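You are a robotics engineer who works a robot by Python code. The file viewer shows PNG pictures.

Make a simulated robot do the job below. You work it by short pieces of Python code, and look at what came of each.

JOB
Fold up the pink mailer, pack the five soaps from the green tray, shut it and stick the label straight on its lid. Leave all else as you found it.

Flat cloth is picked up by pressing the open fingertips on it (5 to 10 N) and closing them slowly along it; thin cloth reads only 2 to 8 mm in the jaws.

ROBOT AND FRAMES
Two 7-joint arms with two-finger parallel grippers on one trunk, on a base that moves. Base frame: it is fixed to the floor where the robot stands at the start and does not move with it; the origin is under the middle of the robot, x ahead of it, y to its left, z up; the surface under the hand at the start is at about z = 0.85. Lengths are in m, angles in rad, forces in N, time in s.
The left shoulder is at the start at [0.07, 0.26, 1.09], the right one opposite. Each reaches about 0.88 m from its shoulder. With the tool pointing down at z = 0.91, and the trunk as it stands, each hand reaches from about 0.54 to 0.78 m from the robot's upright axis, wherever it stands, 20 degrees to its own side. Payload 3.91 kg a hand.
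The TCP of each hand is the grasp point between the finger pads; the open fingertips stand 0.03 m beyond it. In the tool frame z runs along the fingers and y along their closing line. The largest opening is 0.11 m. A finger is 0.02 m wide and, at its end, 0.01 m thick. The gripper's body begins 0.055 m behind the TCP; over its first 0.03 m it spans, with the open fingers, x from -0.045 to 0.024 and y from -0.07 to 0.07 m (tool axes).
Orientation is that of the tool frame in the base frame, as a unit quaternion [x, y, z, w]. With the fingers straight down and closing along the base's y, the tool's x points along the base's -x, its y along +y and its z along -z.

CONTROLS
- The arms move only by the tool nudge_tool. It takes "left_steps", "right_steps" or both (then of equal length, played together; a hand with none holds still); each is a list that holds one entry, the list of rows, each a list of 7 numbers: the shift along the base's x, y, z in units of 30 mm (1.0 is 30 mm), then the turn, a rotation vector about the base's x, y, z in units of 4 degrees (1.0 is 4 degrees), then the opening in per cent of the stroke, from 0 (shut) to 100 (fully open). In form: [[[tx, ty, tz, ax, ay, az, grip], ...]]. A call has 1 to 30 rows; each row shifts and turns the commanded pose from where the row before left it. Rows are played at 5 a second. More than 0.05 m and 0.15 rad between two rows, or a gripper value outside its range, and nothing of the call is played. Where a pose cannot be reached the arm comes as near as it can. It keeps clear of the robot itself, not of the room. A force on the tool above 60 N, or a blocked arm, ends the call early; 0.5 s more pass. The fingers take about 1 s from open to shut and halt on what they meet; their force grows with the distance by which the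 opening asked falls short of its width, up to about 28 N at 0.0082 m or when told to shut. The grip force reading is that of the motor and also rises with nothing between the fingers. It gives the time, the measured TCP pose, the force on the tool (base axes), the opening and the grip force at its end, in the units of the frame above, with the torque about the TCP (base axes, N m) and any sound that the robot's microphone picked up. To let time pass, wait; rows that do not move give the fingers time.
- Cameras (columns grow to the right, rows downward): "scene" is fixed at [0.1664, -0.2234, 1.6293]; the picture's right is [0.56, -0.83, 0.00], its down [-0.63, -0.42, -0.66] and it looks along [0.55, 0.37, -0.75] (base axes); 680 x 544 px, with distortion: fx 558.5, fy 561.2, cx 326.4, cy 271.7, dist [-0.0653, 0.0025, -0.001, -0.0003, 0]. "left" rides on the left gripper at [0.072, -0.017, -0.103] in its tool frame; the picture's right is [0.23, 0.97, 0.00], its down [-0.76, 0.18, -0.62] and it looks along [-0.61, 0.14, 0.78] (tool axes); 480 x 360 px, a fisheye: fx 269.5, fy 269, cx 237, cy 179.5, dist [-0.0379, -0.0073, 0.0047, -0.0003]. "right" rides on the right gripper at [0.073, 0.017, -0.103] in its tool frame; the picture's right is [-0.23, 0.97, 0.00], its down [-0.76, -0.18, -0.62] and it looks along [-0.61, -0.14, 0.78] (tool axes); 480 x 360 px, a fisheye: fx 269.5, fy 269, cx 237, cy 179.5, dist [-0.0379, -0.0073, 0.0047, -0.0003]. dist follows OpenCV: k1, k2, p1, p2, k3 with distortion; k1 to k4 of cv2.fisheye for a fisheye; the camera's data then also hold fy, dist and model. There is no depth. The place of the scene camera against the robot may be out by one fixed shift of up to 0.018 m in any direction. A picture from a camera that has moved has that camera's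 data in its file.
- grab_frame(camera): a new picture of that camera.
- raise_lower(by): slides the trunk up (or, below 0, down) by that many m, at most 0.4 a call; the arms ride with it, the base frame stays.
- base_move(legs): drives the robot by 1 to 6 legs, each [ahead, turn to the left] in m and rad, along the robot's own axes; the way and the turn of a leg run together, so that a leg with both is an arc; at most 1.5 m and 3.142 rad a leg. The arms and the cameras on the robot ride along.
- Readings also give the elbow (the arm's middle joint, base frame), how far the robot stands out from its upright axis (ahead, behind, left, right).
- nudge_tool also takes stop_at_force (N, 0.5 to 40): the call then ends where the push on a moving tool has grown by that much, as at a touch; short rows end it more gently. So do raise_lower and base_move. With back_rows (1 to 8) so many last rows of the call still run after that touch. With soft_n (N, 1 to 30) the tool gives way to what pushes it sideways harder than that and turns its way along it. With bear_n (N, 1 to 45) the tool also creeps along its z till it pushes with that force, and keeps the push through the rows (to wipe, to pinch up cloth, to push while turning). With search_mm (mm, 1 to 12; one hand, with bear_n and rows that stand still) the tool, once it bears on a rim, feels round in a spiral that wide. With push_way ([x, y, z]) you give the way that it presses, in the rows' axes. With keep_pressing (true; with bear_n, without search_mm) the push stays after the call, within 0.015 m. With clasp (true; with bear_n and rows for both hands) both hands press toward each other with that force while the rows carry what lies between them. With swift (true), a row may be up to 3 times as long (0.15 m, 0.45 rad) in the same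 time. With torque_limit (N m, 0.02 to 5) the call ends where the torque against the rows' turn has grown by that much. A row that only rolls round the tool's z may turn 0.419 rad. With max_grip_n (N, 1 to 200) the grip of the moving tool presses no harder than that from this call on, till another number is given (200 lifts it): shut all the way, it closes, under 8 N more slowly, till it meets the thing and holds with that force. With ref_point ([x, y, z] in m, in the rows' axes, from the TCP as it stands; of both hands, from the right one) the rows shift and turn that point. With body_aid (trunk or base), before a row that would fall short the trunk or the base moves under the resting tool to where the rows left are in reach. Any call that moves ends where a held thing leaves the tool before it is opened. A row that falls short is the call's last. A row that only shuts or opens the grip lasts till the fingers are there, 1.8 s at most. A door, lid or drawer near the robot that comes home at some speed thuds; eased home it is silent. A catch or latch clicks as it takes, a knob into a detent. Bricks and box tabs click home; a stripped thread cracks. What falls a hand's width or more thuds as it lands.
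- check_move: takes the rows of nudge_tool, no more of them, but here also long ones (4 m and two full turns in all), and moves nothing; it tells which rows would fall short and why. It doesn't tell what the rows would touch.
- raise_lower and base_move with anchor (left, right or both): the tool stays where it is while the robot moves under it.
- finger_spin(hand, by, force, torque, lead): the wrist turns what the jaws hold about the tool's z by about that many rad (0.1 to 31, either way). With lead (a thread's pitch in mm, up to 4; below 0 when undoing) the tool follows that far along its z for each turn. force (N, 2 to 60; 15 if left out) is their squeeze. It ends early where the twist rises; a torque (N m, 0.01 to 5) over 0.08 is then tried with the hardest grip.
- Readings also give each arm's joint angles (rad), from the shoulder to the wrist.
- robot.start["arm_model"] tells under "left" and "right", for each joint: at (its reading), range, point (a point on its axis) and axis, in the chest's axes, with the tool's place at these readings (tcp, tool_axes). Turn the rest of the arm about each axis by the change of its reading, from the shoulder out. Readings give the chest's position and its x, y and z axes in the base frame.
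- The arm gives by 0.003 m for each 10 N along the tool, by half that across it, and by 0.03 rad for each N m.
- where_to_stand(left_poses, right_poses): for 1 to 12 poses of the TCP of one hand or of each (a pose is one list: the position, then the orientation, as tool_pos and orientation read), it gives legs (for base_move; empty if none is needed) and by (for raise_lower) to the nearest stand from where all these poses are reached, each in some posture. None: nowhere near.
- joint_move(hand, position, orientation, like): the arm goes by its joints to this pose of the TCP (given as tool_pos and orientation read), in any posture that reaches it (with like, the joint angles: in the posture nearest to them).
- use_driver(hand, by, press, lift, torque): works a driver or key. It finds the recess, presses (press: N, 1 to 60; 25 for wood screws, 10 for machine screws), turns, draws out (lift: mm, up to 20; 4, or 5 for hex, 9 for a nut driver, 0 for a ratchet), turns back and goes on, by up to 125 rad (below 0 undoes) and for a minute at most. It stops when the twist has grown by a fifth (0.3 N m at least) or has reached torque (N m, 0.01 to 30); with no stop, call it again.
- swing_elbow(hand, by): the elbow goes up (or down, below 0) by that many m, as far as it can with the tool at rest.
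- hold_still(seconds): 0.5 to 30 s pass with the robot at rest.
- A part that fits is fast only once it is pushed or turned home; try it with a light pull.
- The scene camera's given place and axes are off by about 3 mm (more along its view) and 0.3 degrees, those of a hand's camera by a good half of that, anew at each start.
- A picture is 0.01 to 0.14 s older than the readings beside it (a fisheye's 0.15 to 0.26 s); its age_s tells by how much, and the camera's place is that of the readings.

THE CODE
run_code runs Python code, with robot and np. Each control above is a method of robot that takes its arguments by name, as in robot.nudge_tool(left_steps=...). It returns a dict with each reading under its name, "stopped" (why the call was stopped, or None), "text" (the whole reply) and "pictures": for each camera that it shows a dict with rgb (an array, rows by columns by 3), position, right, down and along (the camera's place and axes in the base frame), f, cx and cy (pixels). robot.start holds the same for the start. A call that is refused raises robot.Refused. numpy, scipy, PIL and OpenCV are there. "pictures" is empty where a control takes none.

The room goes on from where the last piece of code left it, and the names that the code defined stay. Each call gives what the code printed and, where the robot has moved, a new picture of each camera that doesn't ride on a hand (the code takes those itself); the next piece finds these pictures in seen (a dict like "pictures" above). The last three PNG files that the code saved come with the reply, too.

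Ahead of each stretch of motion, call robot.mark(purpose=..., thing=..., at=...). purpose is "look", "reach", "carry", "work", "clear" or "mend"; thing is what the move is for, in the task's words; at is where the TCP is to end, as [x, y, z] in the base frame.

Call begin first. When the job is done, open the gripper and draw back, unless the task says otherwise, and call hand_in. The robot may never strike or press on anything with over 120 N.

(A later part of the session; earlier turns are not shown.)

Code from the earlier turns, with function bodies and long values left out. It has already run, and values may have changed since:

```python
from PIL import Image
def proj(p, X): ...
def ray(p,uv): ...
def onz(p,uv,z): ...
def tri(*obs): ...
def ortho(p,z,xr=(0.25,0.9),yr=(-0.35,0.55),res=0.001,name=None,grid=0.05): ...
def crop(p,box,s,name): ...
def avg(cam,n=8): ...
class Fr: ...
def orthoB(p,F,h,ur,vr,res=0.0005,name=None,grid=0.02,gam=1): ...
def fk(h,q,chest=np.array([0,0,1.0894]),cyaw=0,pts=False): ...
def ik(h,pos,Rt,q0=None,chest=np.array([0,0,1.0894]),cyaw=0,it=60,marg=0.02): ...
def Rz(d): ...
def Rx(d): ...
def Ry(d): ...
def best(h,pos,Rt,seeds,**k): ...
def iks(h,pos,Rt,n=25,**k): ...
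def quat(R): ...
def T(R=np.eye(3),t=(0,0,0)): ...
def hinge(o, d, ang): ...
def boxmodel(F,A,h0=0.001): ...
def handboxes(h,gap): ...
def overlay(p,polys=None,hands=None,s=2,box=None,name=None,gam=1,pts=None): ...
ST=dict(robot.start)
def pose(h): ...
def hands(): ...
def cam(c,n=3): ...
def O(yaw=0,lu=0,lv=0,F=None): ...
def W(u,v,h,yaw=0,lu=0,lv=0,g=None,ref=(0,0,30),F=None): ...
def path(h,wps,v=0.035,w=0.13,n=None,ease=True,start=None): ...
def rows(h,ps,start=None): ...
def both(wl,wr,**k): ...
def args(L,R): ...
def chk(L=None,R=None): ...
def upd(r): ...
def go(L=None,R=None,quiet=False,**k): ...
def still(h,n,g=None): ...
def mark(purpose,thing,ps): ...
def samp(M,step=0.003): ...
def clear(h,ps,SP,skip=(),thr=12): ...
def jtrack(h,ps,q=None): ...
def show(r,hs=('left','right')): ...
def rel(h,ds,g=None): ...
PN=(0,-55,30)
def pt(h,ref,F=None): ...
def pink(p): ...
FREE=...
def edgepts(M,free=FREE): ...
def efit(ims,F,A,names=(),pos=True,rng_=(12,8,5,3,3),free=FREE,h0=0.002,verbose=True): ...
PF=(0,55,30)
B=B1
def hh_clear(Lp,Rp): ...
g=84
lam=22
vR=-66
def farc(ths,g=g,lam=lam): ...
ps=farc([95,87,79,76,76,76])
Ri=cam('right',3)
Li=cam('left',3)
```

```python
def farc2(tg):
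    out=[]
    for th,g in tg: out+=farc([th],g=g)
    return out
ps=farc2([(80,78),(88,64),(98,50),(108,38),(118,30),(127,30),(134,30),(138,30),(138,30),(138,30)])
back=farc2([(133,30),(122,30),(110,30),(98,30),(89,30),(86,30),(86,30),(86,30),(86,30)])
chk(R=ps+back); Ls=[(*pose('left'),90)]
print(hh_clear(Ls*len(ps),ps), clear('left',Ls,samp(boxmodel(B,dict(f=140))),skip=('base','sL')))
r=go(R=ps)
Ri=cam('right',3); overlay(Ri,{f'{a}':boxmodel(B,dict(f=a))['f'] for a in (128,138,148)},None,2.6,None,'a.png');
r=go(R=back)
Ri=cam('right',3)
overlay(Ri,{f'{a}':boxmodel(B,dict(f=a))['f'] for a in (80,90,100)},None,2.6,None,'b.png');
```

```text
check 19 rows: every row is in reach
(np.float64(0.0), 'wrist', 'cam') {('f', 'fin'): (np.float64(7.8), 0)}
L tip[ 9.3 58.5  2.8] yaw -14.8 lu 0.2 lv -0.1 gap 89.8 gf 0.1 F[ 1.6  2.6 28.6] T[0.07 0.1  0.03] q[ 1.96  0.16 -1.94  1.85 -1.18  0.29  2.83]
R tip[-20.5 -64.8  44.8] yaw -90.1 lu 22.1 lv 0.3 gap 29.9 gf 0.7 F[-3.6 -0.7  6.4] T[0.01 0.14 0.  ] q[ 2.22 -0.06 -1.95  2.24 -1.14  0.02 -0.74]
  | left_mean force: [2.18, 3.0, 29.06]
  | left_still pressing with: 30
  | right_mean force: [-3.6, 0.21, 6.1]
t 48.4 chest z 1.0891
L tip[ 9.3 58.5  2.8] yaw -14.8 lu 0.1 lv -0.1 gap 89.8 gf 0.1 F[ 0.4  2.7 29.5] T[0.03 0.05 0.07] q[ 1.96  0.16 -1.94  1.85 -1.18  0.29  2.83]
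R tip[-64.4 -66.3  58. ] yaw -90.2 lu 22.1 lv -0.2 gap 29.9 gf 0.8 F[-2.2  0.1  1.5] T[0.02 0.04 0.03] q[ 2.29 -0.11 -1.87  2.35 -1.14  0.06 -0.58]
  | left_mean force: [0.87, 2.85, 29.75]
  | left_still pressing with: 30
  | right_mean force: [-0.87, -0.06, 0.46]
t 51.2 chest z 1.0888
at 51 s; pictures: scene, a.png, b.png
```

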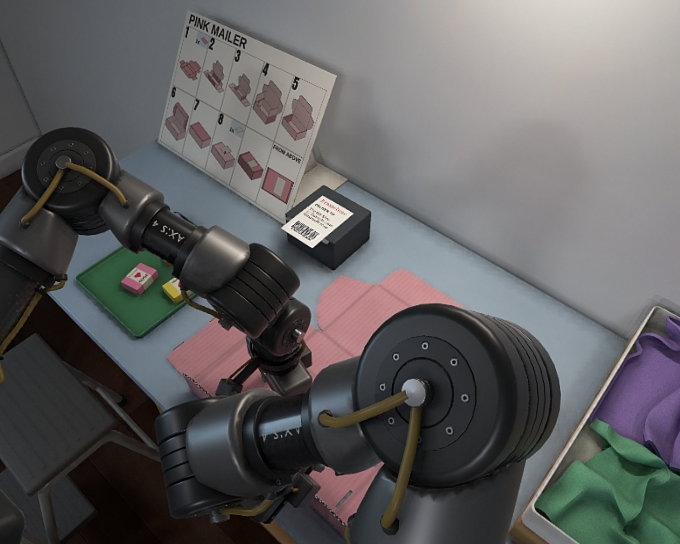

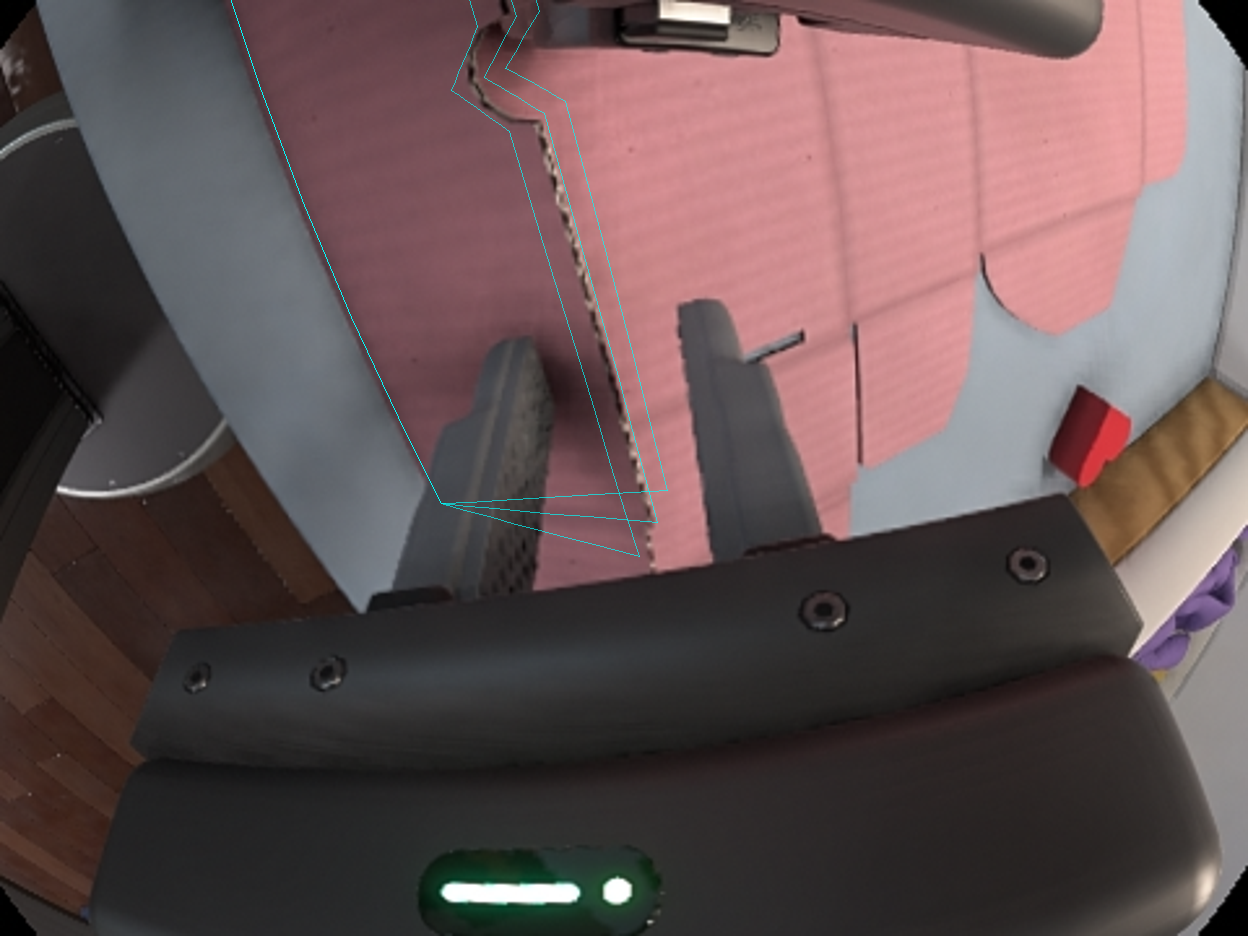

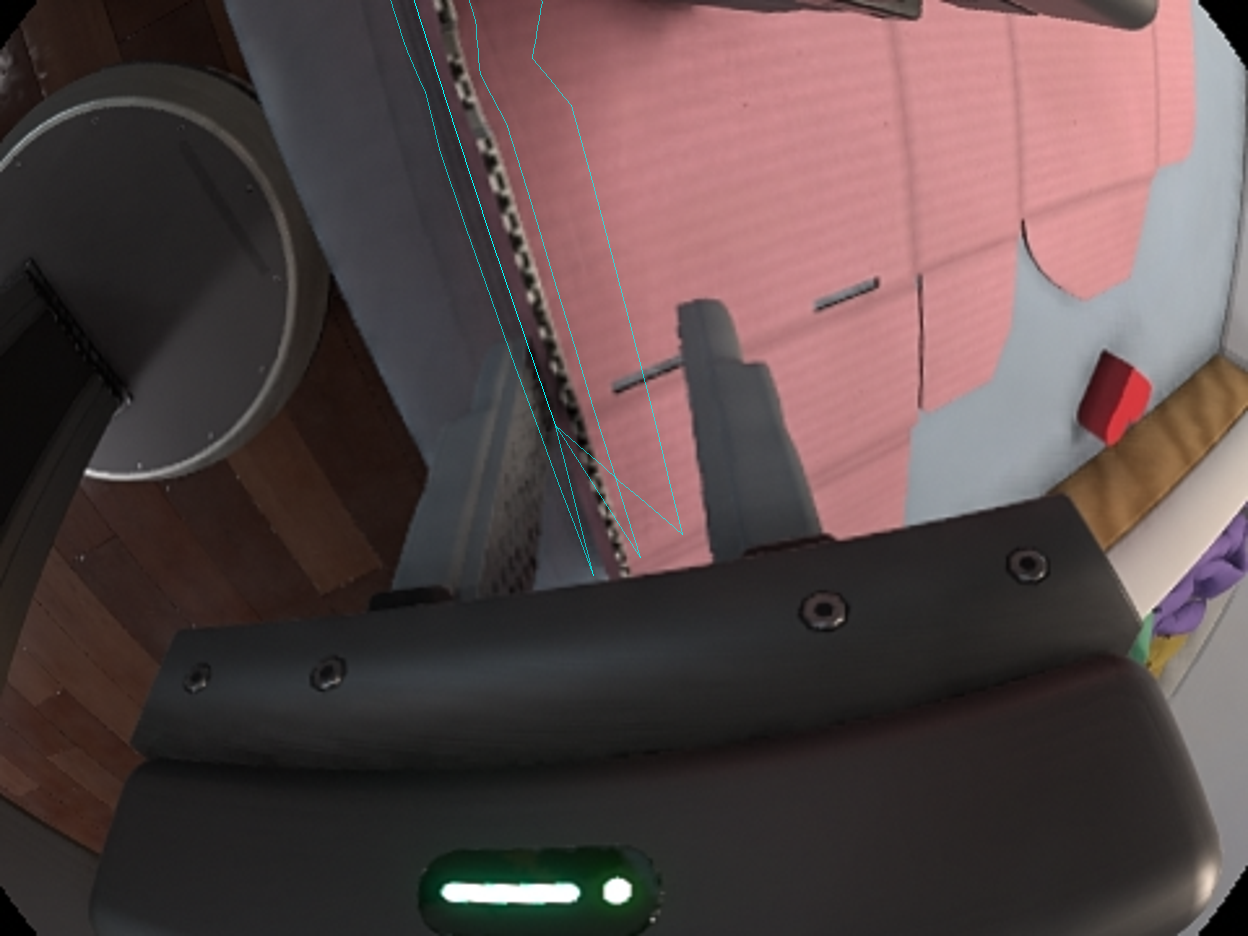

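```python
ps=farc2([(92,26),(104,18),(117,10),(130,10),(141,10),(149,10),(153,10),(153,10),(153,10)])
back=farc2([(148,10),(136,12),(121,16),(106,20),(93,24),(84,28)])
# far pad on the right dust flap's far edge, parallel to it
yawD=-90-20
away=path('right',[W(-70,-80,92,-92,14,g=70),W(60,-105,70,-100,2,g=110),W(275.5,-130,14,yawD,0,g=110,ref=PF)],start=back[-1])
def Wd(u,v,h,yaw=yawD,tilt=2.2,g=110):
    # far pad is the low one; the near finger is raised by tilt
    R=O(yaw)@Rx(tilt); 
    return (B.w(np.array([u,v,h])/1000.)-R@np.array(PF)/1000.,R,g)
t=Wd(277,-130,3); print([(B.l(t[0]+t[1]@np.array(x)/1000)*1000).round(1) for x in(PF,PN)])
away=path('right',[W(-70,-80,92,-92,14,g=70),W(60,-105,70,-100,2,g=110),Wd(270,-128,22),Wd(277,-130,3.5)],start=back[-1])
chk(R=ps); chk(R=[ps[-1]]+back+away)
print(clear('right',away[1:],samp(boxmodel(B,dict(f=86))),thr=5))
for a in (150,152,154): print(a,clear('left',Ls,samp(boxmodel(B,dict(f=a))),skip=('base','sL')))
```

```text
[array([ 277., -130.,    3.]), array([173.7, -92.4,   7.2])]
check 9 rows: every row is in reach
check 20 rows: every row is in reach
{}
150 {('f', 'tip'): (np.float64(7.3), 0), ('f', 'fin'): (np.float64(1.2), 0)}
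152 {('f', 'tip'): (np.float64(5.0), 0), ('f', 'fin'): (np.float64(0.1), 0)}
154 {('f', 'tip'): (np.float64(2.8), 0), ('f', 'fin'): (np.float64(-1.0), 0)}
at 51 s; pictures: scene
```

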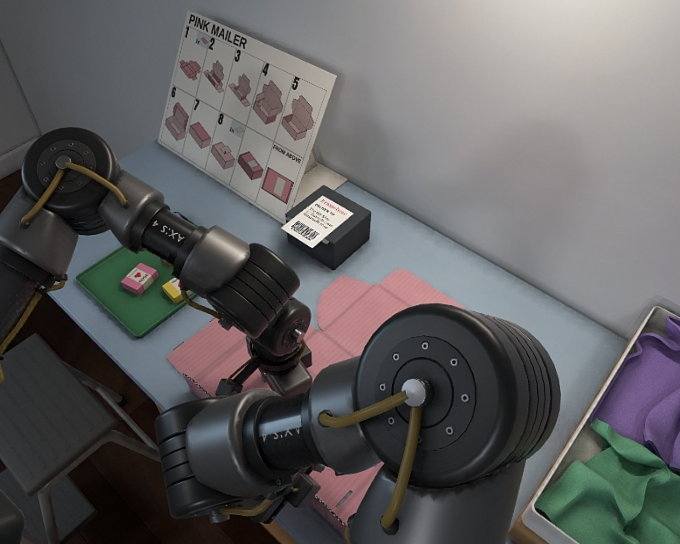

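```python
r=go(R=ps)
Ri=cam('right',2); overlay(Ri,{f'{a}':boxmodel(B,dict(f=a))['f'] for a in (140,150,160)},None,2,None,'a.png');
away=path('right',[W(-72,-88,92,-92,14,g=70),W(60,-125,70,-100,2,g=110),Wd(270,-128,22),Wd(277,-130,3.5)],start=back[-1])
print(hh_clear(Ls*len(away),away))
mark('reach','lid of the pink mailer',away)
r=go(R=back+away)
Ri=cam('right',3); S=cam('scene',4)
efit([S],B,dict(f=86),['f'])
overlay(Ri,boxmodel(B,dict(f=86)),hands()[1:],2.6,None,'b.png');
overlay(S,{f'{a}{n}':boxmodel(B,dict(f=a))[n] for a in (80,90) for n in('f','eFL','eFR')},None,4,(130,320,440,544),'c.png');
```

```text
L tip[ 9.3 58.4  2.8] yaw -14.7 lu 0.5 lv 0.0 gap 89.8 gf 0.0 F[ 2.5  4.3 30.4] T[0.01 0.03 0.04] q[ 1.96  0.16 -1.94  1.85 -1.17  0.28  2.83]
R tip[-21.8 -66.2  35.4] yaw -89.8 lu 22.2 lv -0.0 gap 14.2 gf 10.5 F[-5.7 -0.5 16.7] T[-0.05  0.14  0.  ] q[ 2.21 -0.07 -1.97  2.25 -1.13 -0.01 -0.74]
  | left_mean force: [3.65, 2.78, 30.13]
  | left_still pressing with: 30
  | right_mean force: [-6.09, -1.12, 19.79]
t 53.2 chest z 1.0908
(np.float64(19.3), 'wrist', 'cam')
L tip[ 9.3 58.4  2.8] yaw -14.8 lu 0.3 lv 0.0 gap 89.8 gf 0.1 F[ 2.8  3.4 27.5] T[ 0.05  0.04 -0.01] q[ 1.96  0.16 -1.94  1.85 -1.18  0.29  2.83]
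R tip[ 225.9 -111.     3.3] yaw -110.0 lu -2.0 lv -0.8 gap 109.0 gf 0.0 F[-4.1  0.4  7.9] T[-0.18 -0.3  -0.02] q[ 1.88 -0.03 -2.36  0.88 -1.11  0.77 -1.66]
  | left_still pressing with: 30
t 57.9 chest z 1.089
fit [ 1.41 -2.01  0.84 81.84] n [62] rms 0.26 -> [0.4589 0.0113 0.85  ] -8.69
at 58 s; pictures: scene, a.png, b.png, c.png
```

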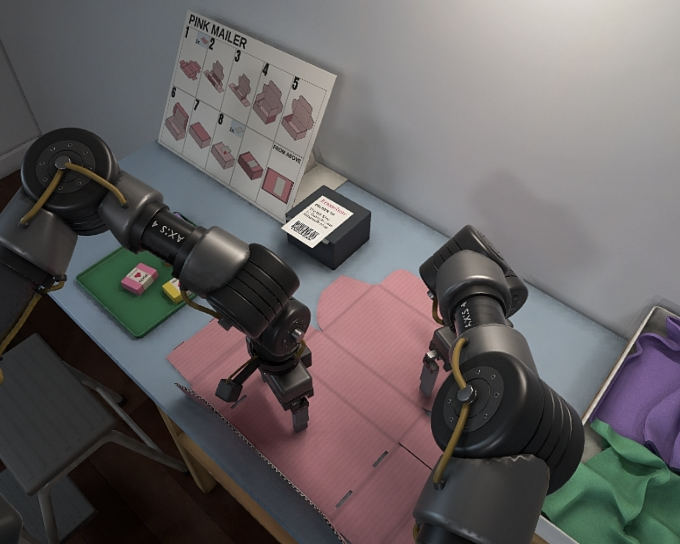

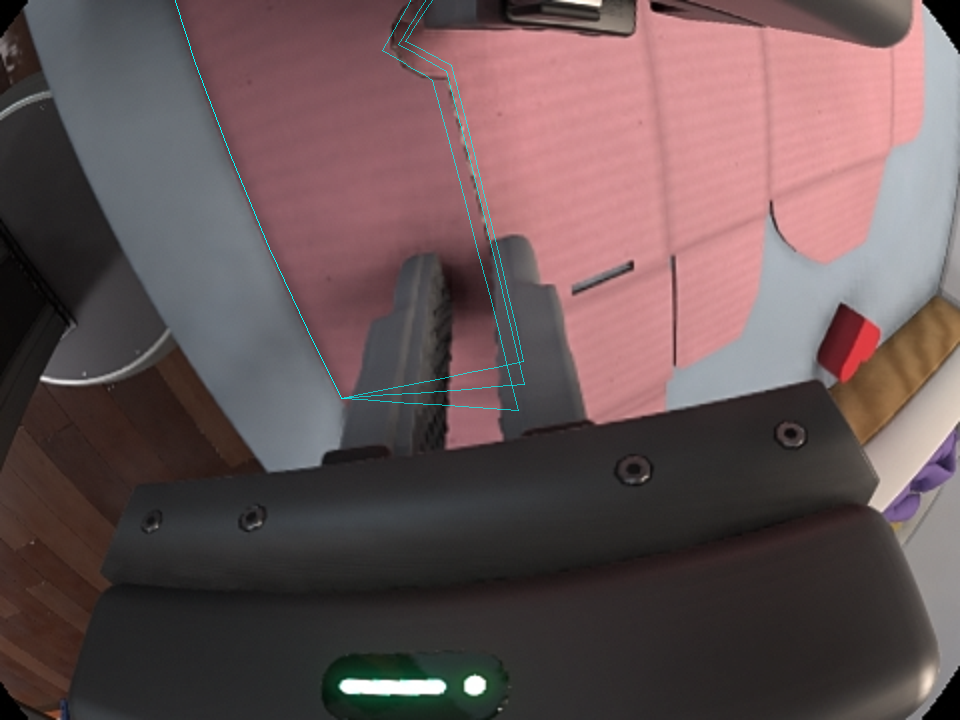

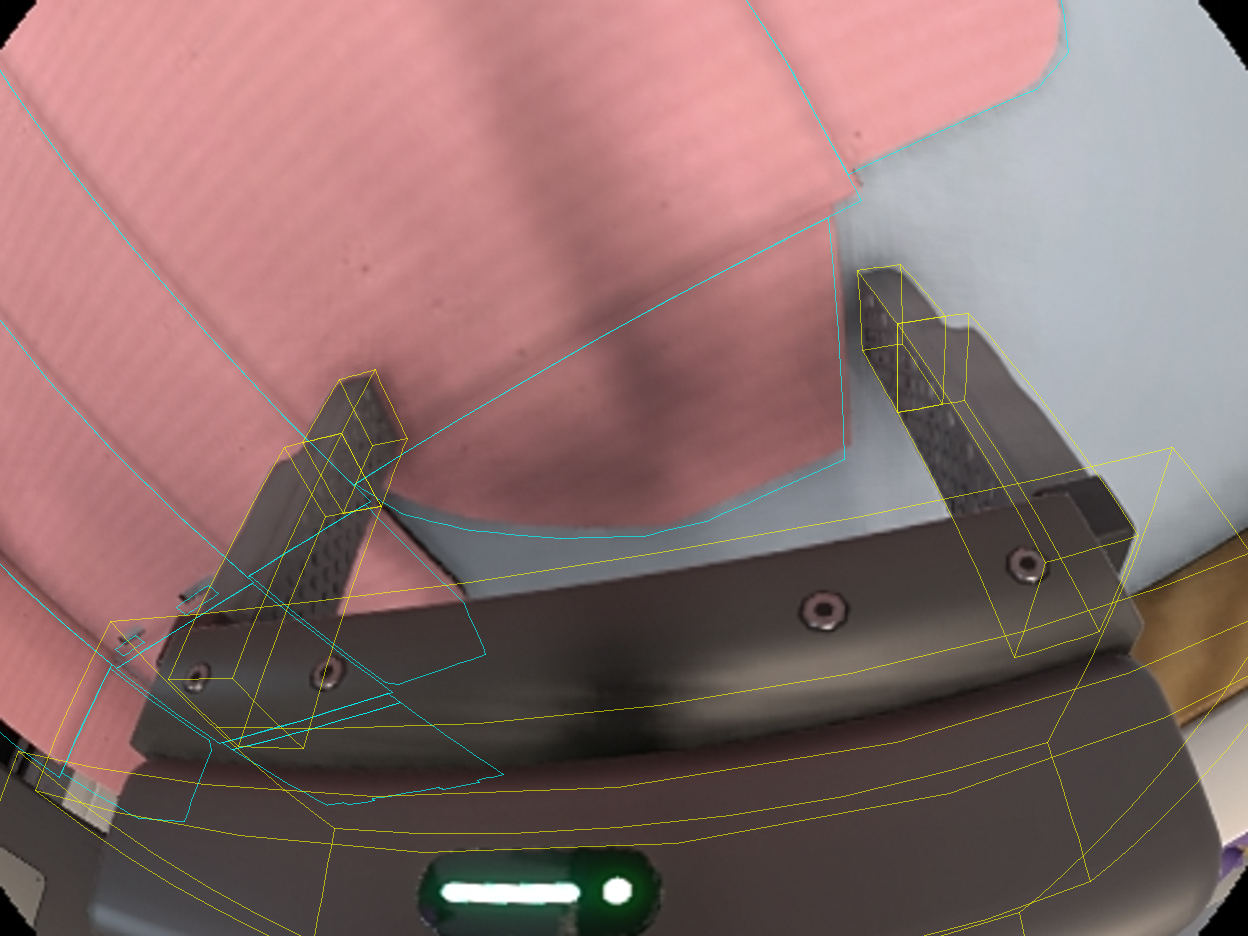

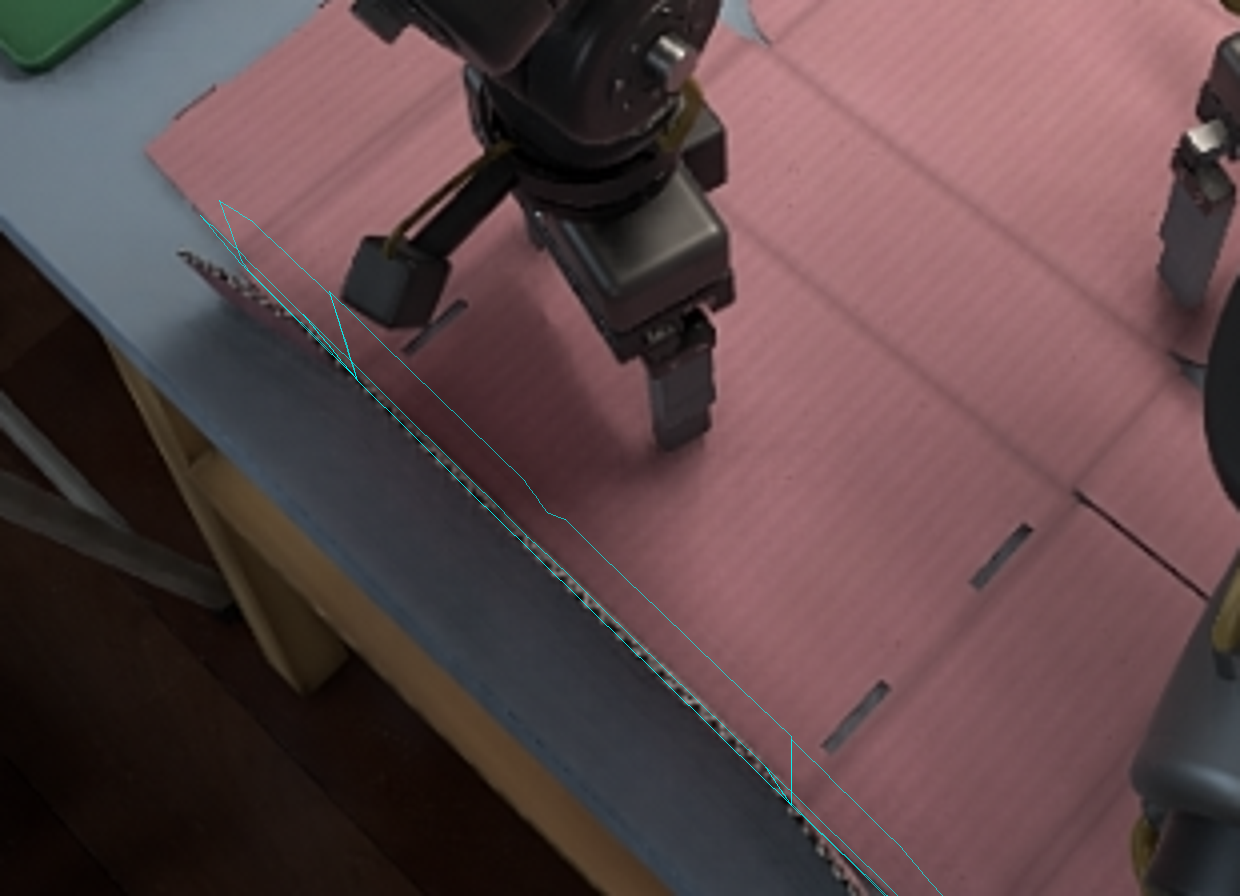

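```python
Li=cam('left',3); S=cam('scene',8)
pol={f'{a}':boxmodel(B,dict(f=81,eFL=a))['eFL'] for a in (0,-15,-30)}; pol['f']=boxmodel(B,dict(f=81))['f']
a=overlay(S,pol,None,10,(160,360,250,440)); b=overlay(S,None,None,10,(160,360,250,440),gam=0.7)
I=Image.new('RGB',(1800,800)); I.paste(a,(0,0)); I.paste(b,(900,0)); I.save('a.png')
pol={f'{a}':boxmodel(B,dict(f=81,eFR=a))['eFR'] for a in (0,-15,-30)}; pol['f']=boxmodel(B,dict(f=81))['f']
overlay(S,pol,None,10,(290,480,380,544),'b.png',gam=0.7)
overlay(Li,boxmodel(B,dict(f=81)),None,2.6,None,'c.png',gam=0.8);
```

```text
at 58 s; pictures: a.png, b.png, c.png
```

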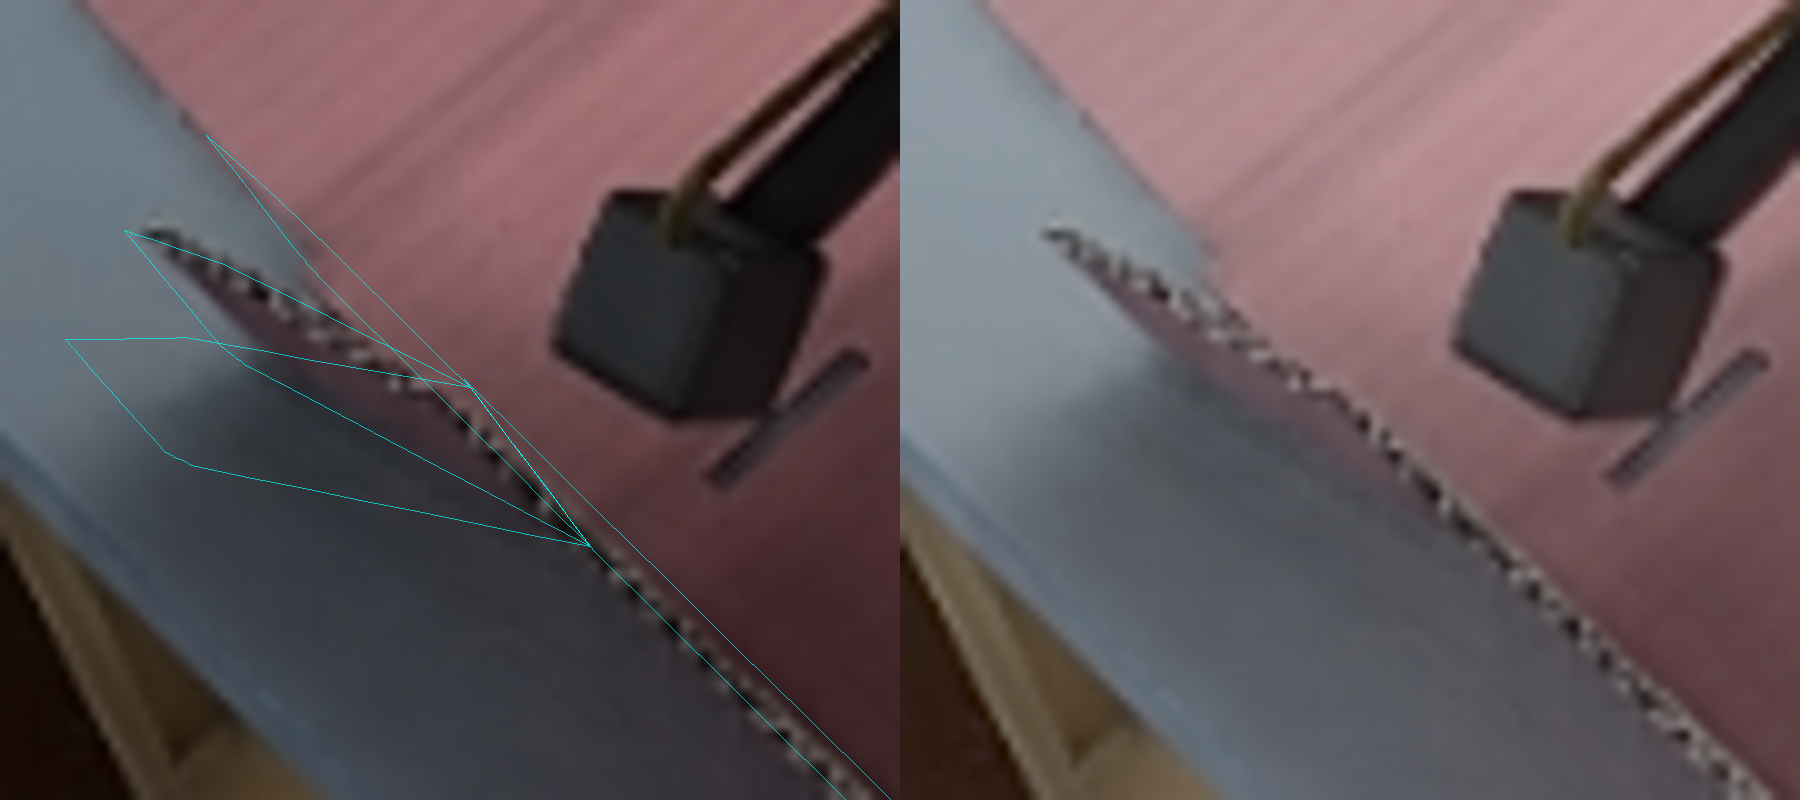

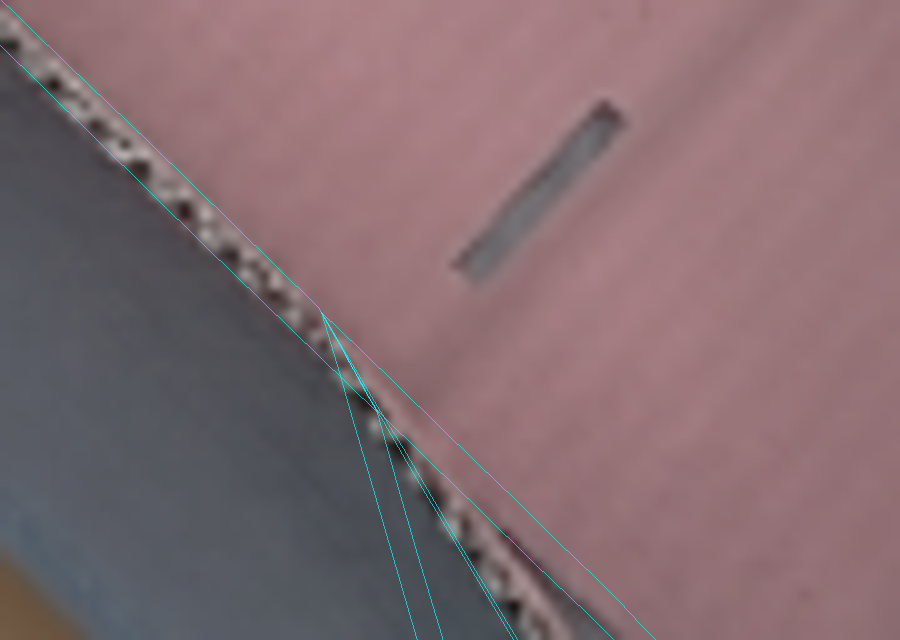

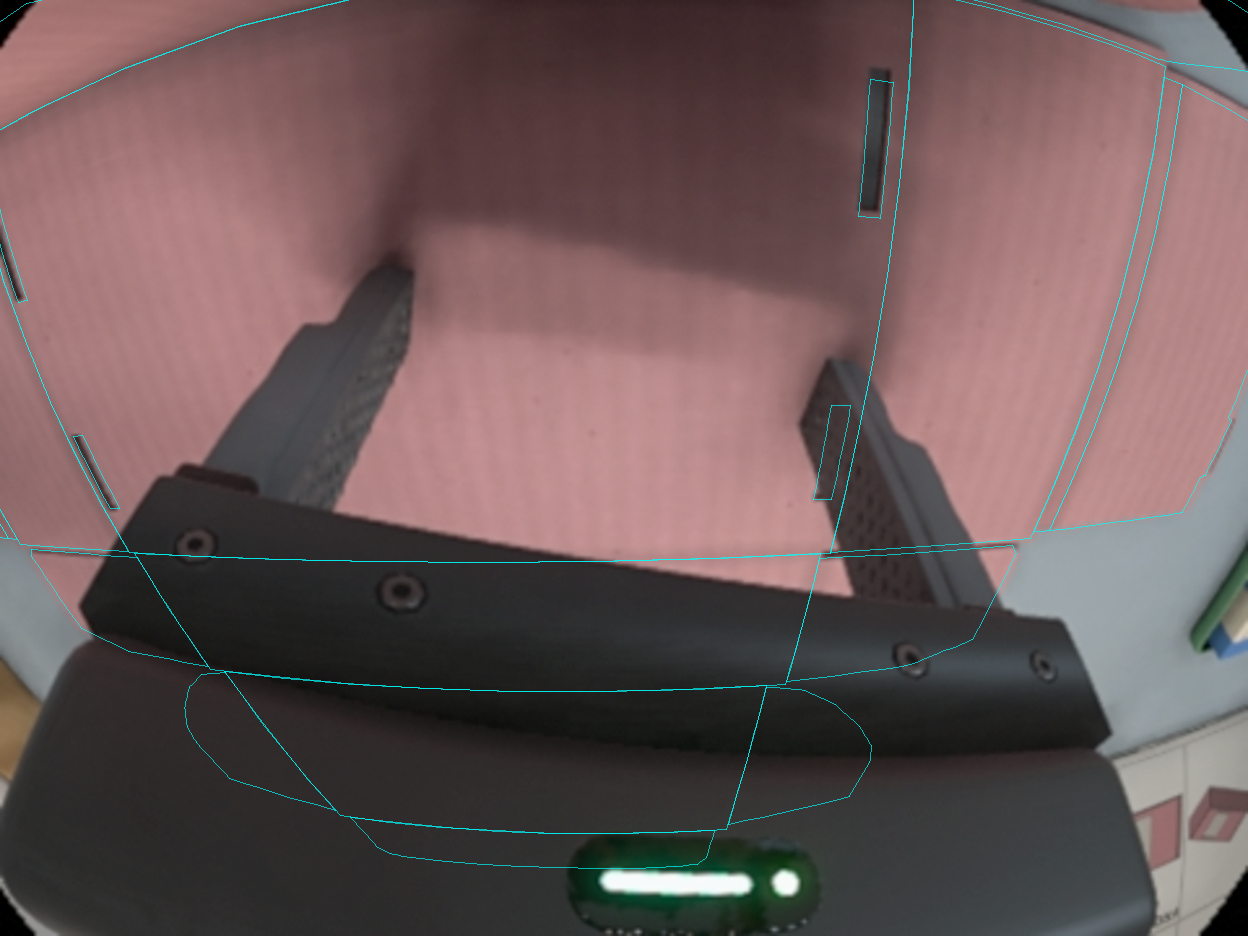

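```python
def cpose(h):
    """estimate of the commanded pose: reading corrected by the arm's give"""
    p,R=pose(h); F=np.array(ST[h+'_wrist_force'])
    if np.linalg.norm(F)<2: return p,R
    f=R.T@F; return p-R@(f*np.array([.15,.15,.3]))/1000,R
nB=np.array([-np.cos(np.radians(20)),np.sin(np.radians(20)),0])
d0=nB*4+[0,0,1.7]
ds=[nB*1.5+[0,0,1.5],nB*3+[0,0,1.7]]+[d0]*4
r_=195.
for th in (0.6,1.6,3,5,7.5,10,13,16,19.5,23,27,31,35.5,40,45,50,55,60,65,70,74,77,78):
    a=np.radians(th); ds.append(d0+[-r_*(1-np.cos(a)),0,r_*np.sin(a)-16*np.clip((th-42)/28,0,1)])
ps=rel('right',ds)
chk(R=ps); print(hh_clear(Ls*len(ps),ps))
print(clear('left',Ls,samp(boxmodel(B,dict(f=79,b=88))),skip=('base','sL'),thr=30))
print(clear('right',ps[-1:],samp(boxmodel(B,dict(f=79,b=78))),thr=30))
```

```text
check 29 rows: every row is in reach
(np.float64(62.9), 'wrist', 'body2')
{('b', 'body'): (np.float64(21.4), 0), ('eBL', 'body'): (np.float64(24.4), 0), ('lid', 'body'): (np.float64(10.0), 0), ('lid', 'body2'): (np.float64(7.4), 0), ('lid', 'wrist'): (np.float64(13.2), 0), ('tuck', 'wrist'): (np.float64(15.4), 0), ('dL', 'body'): (np.float64(10.0), 0), ('dL', 'body2'): (np.float64(8.7), 0), ('dL', 'wrist'): (np.float64(19.4), 0)}
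{('lid', 'tip'): (np.float64(14.1), 0), ('lid', 'fin'): (np.float64(13.8), 0), ('tuck', 'tip'): (np.float64(21.0), 0), ('tuck', 'fin'): (np.float64(19.8), 0), ('tuck', 'body'): (np.float64(8.5), 0), ('tuck', 'body2'): (np.float64(24.0), 0), ('tuck', 'cam'): (np.float64(28.4), 0), ('dR', 'tip'): (np.float64(1.5), 0), ('dR', 'fin'): (np.float64(8.8), 0)}
at 58 s; pictures: scene
```

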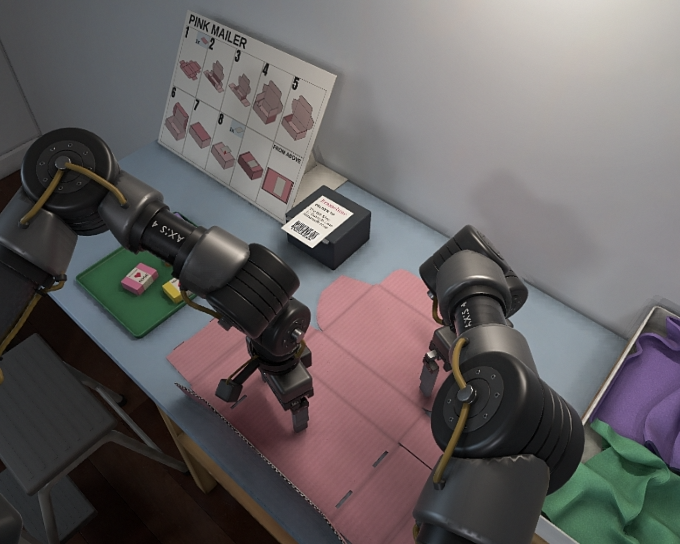

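```python
mark('work','back wall and lid of the pink mailer',ps)
r=go(R=ps,bear_n=5,push_way=list(map(float,B.R@nB)))
print(pt('right',PF), B.l(ps[-1][0]+ps[-1][1]@np.array(PF)/1000)*1000)
Ri=cam('right',3); S=cam('scene',4)
A=dict(f=79,eFL=-12,eFR=-12,b=80)
overlay(Ri,boxmodel(B,A),None,2.6,None,'b.png');
overlay(S,boxmodel(B,A),None,3,(130,150,560,544),'c.png');
```

```text
L tip[ 9.2 58.3  2.8] yaw -14.8 lu 0.1 lv 0.0 gap 89.8 gf 0.0 F[ 1.   2.6 30.9] T[0.11 0.09 0.03] q[ 1.96  0.16 -1.94  1.85 -1.18  0.29  2.83]
R tip[  52.3 -104.1  173.8] yaw -109.9 lu -2.2 lv -0.9 gap 109.7 gf 0.1 F[-0.3  0.4 -0.6] T[ 0.01  0.02 -0.01] q[ 2.28  0.21 -1.9   1.66 -1.32  0.71 -1.2 ]
  | left_still pressing with: 30
t 64.1 chest z 1.0883
[ 103.94455005 -122.77922031  171.56052858] [ 119.34040839 -128.49134842  177.74007635]
at 64 s; pictures: scene, b.png, c.png
```

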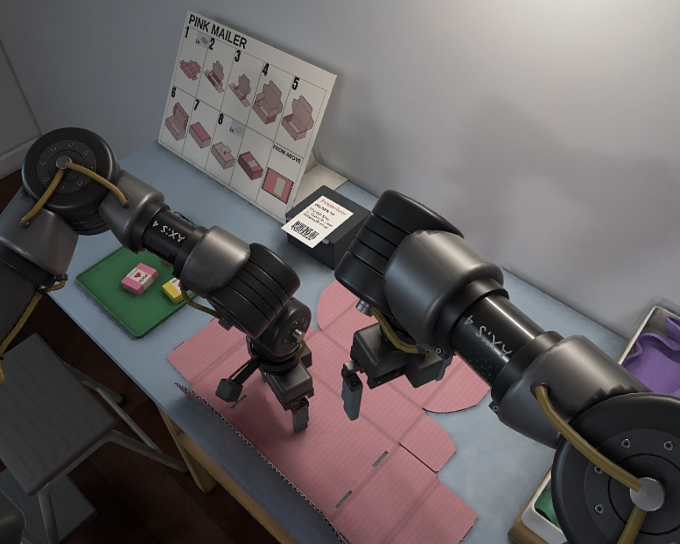

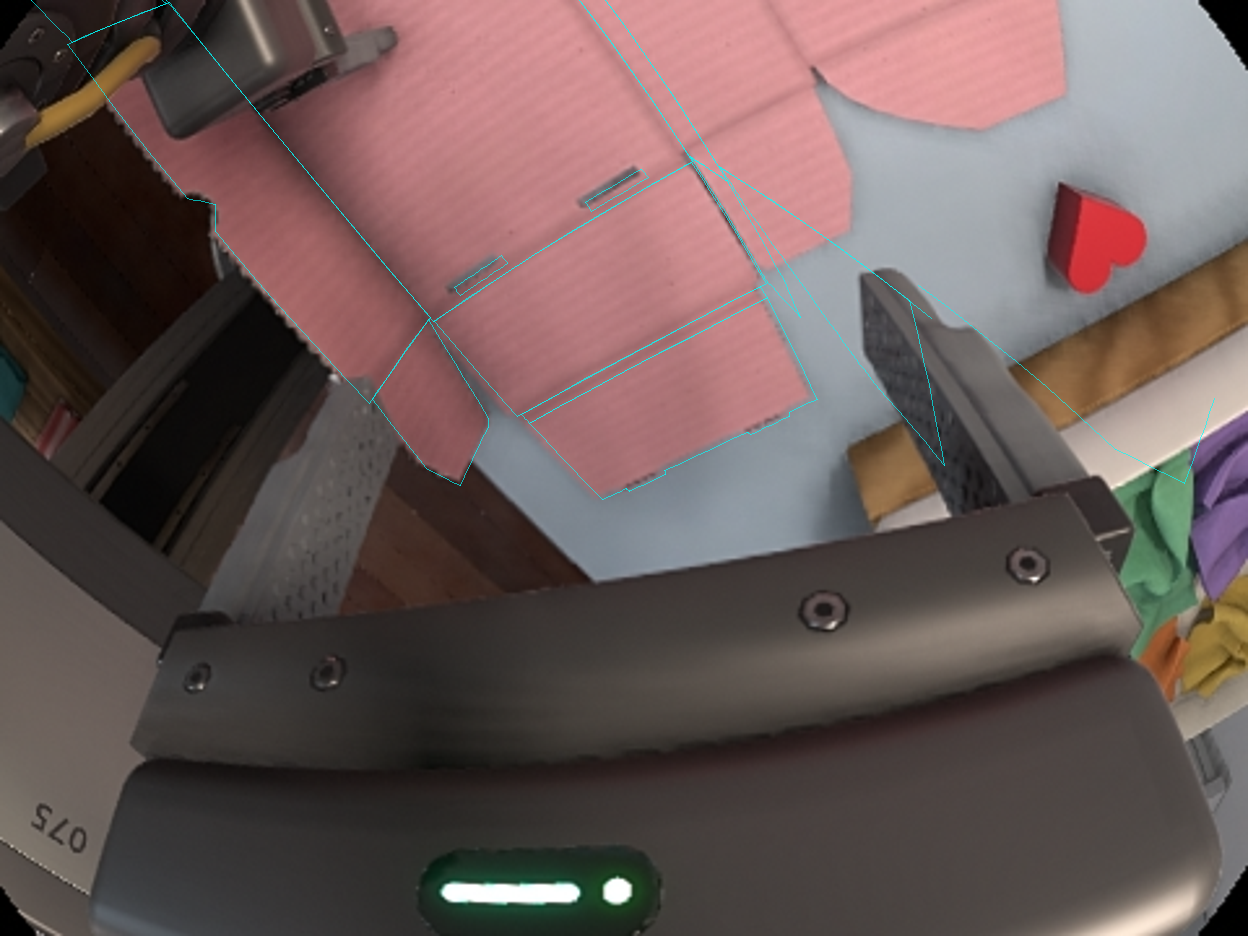

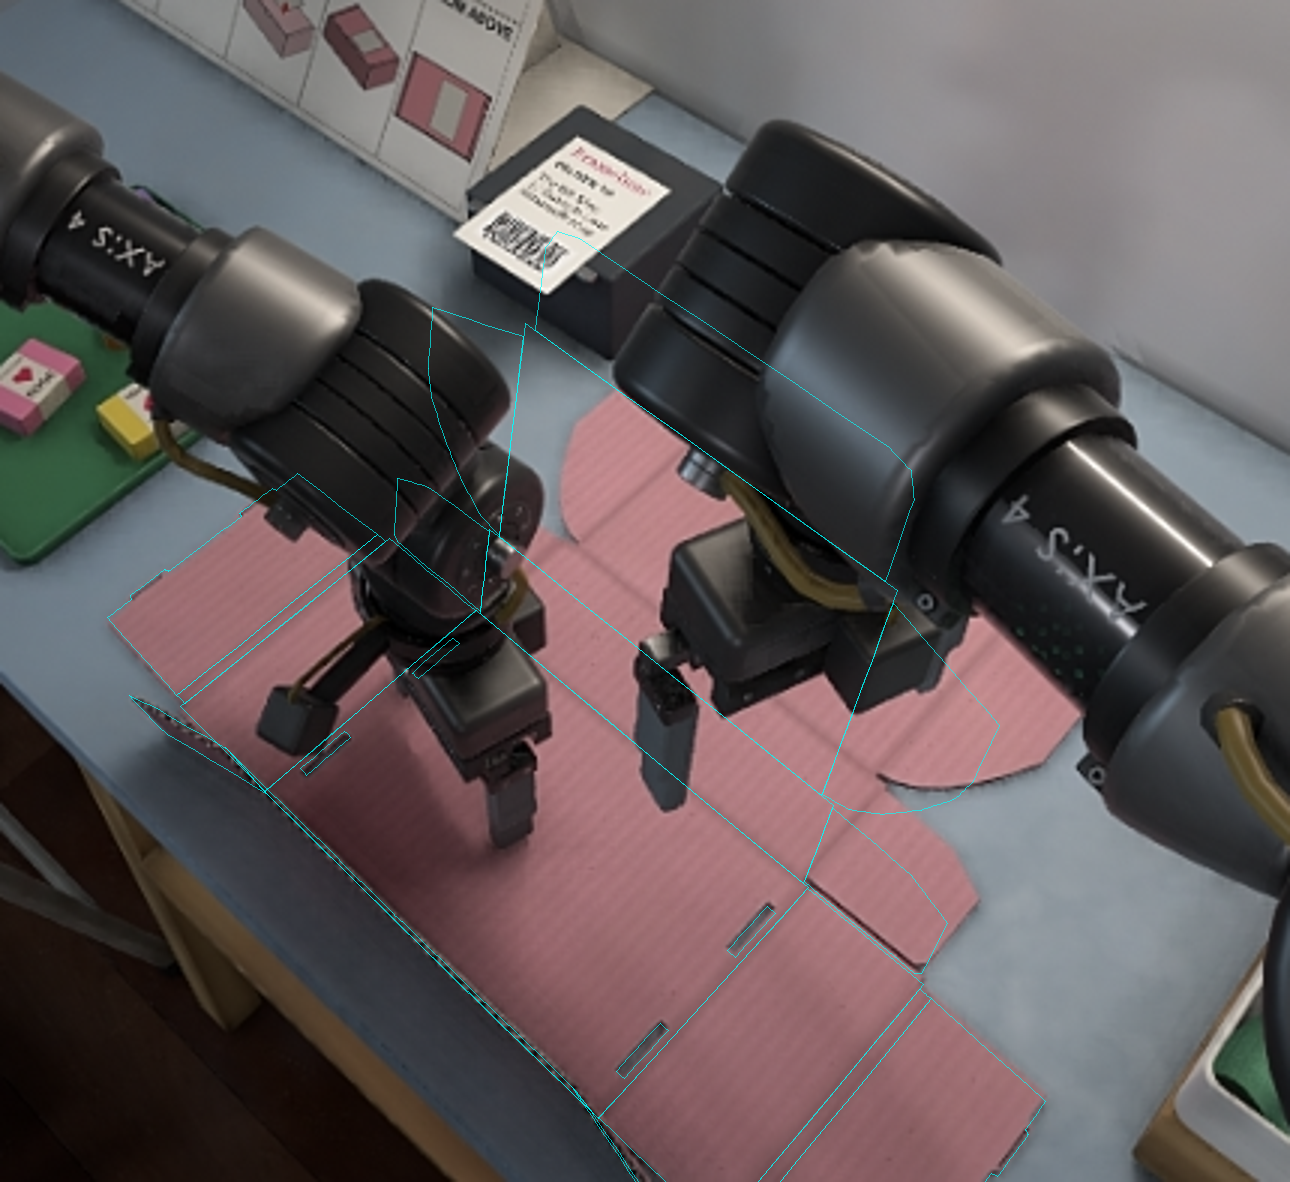

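```python
A=dict(f=79,eFL=-12,eFR=-12,b=0)
FR2={k:v for k,v in FREE.items() if k not in('f','eFL','eFR')}
Li=cam('left',3)
B1,a=efit([S,Ri],B,A,['b'],free=FR2); efit([Ri],B,A,['b','lid','dR'],free=FR2); efit([S],B,A,['b'],free=FR2)
overlay(Ri,boxmodel(B1,A,0.002),None,5,(220,0,470,180),'b.png');
overlay(S,boxmodel(B1,A,0.002),None,6,(300,260,520,500),'c.png');
```

```text
fit [-0.8   2.21  0.06  0.34] n [69, 63] rms 0.76 -> [0.4567 0.0155 0.85  ] -9.46
fit [-1.8   3.78  0.09  1.96 -0.5  -1.31] n [63] rms 0.23 -> [0.4557 0.0171 0.85  ] -9.44
fit [-0.15 -0.49  0.48  0.63] n [68] rms 0.26 -> [0.4573 0.0128 0.85  ] -9.04
at 64 s; pictures: b.png, c.png
```

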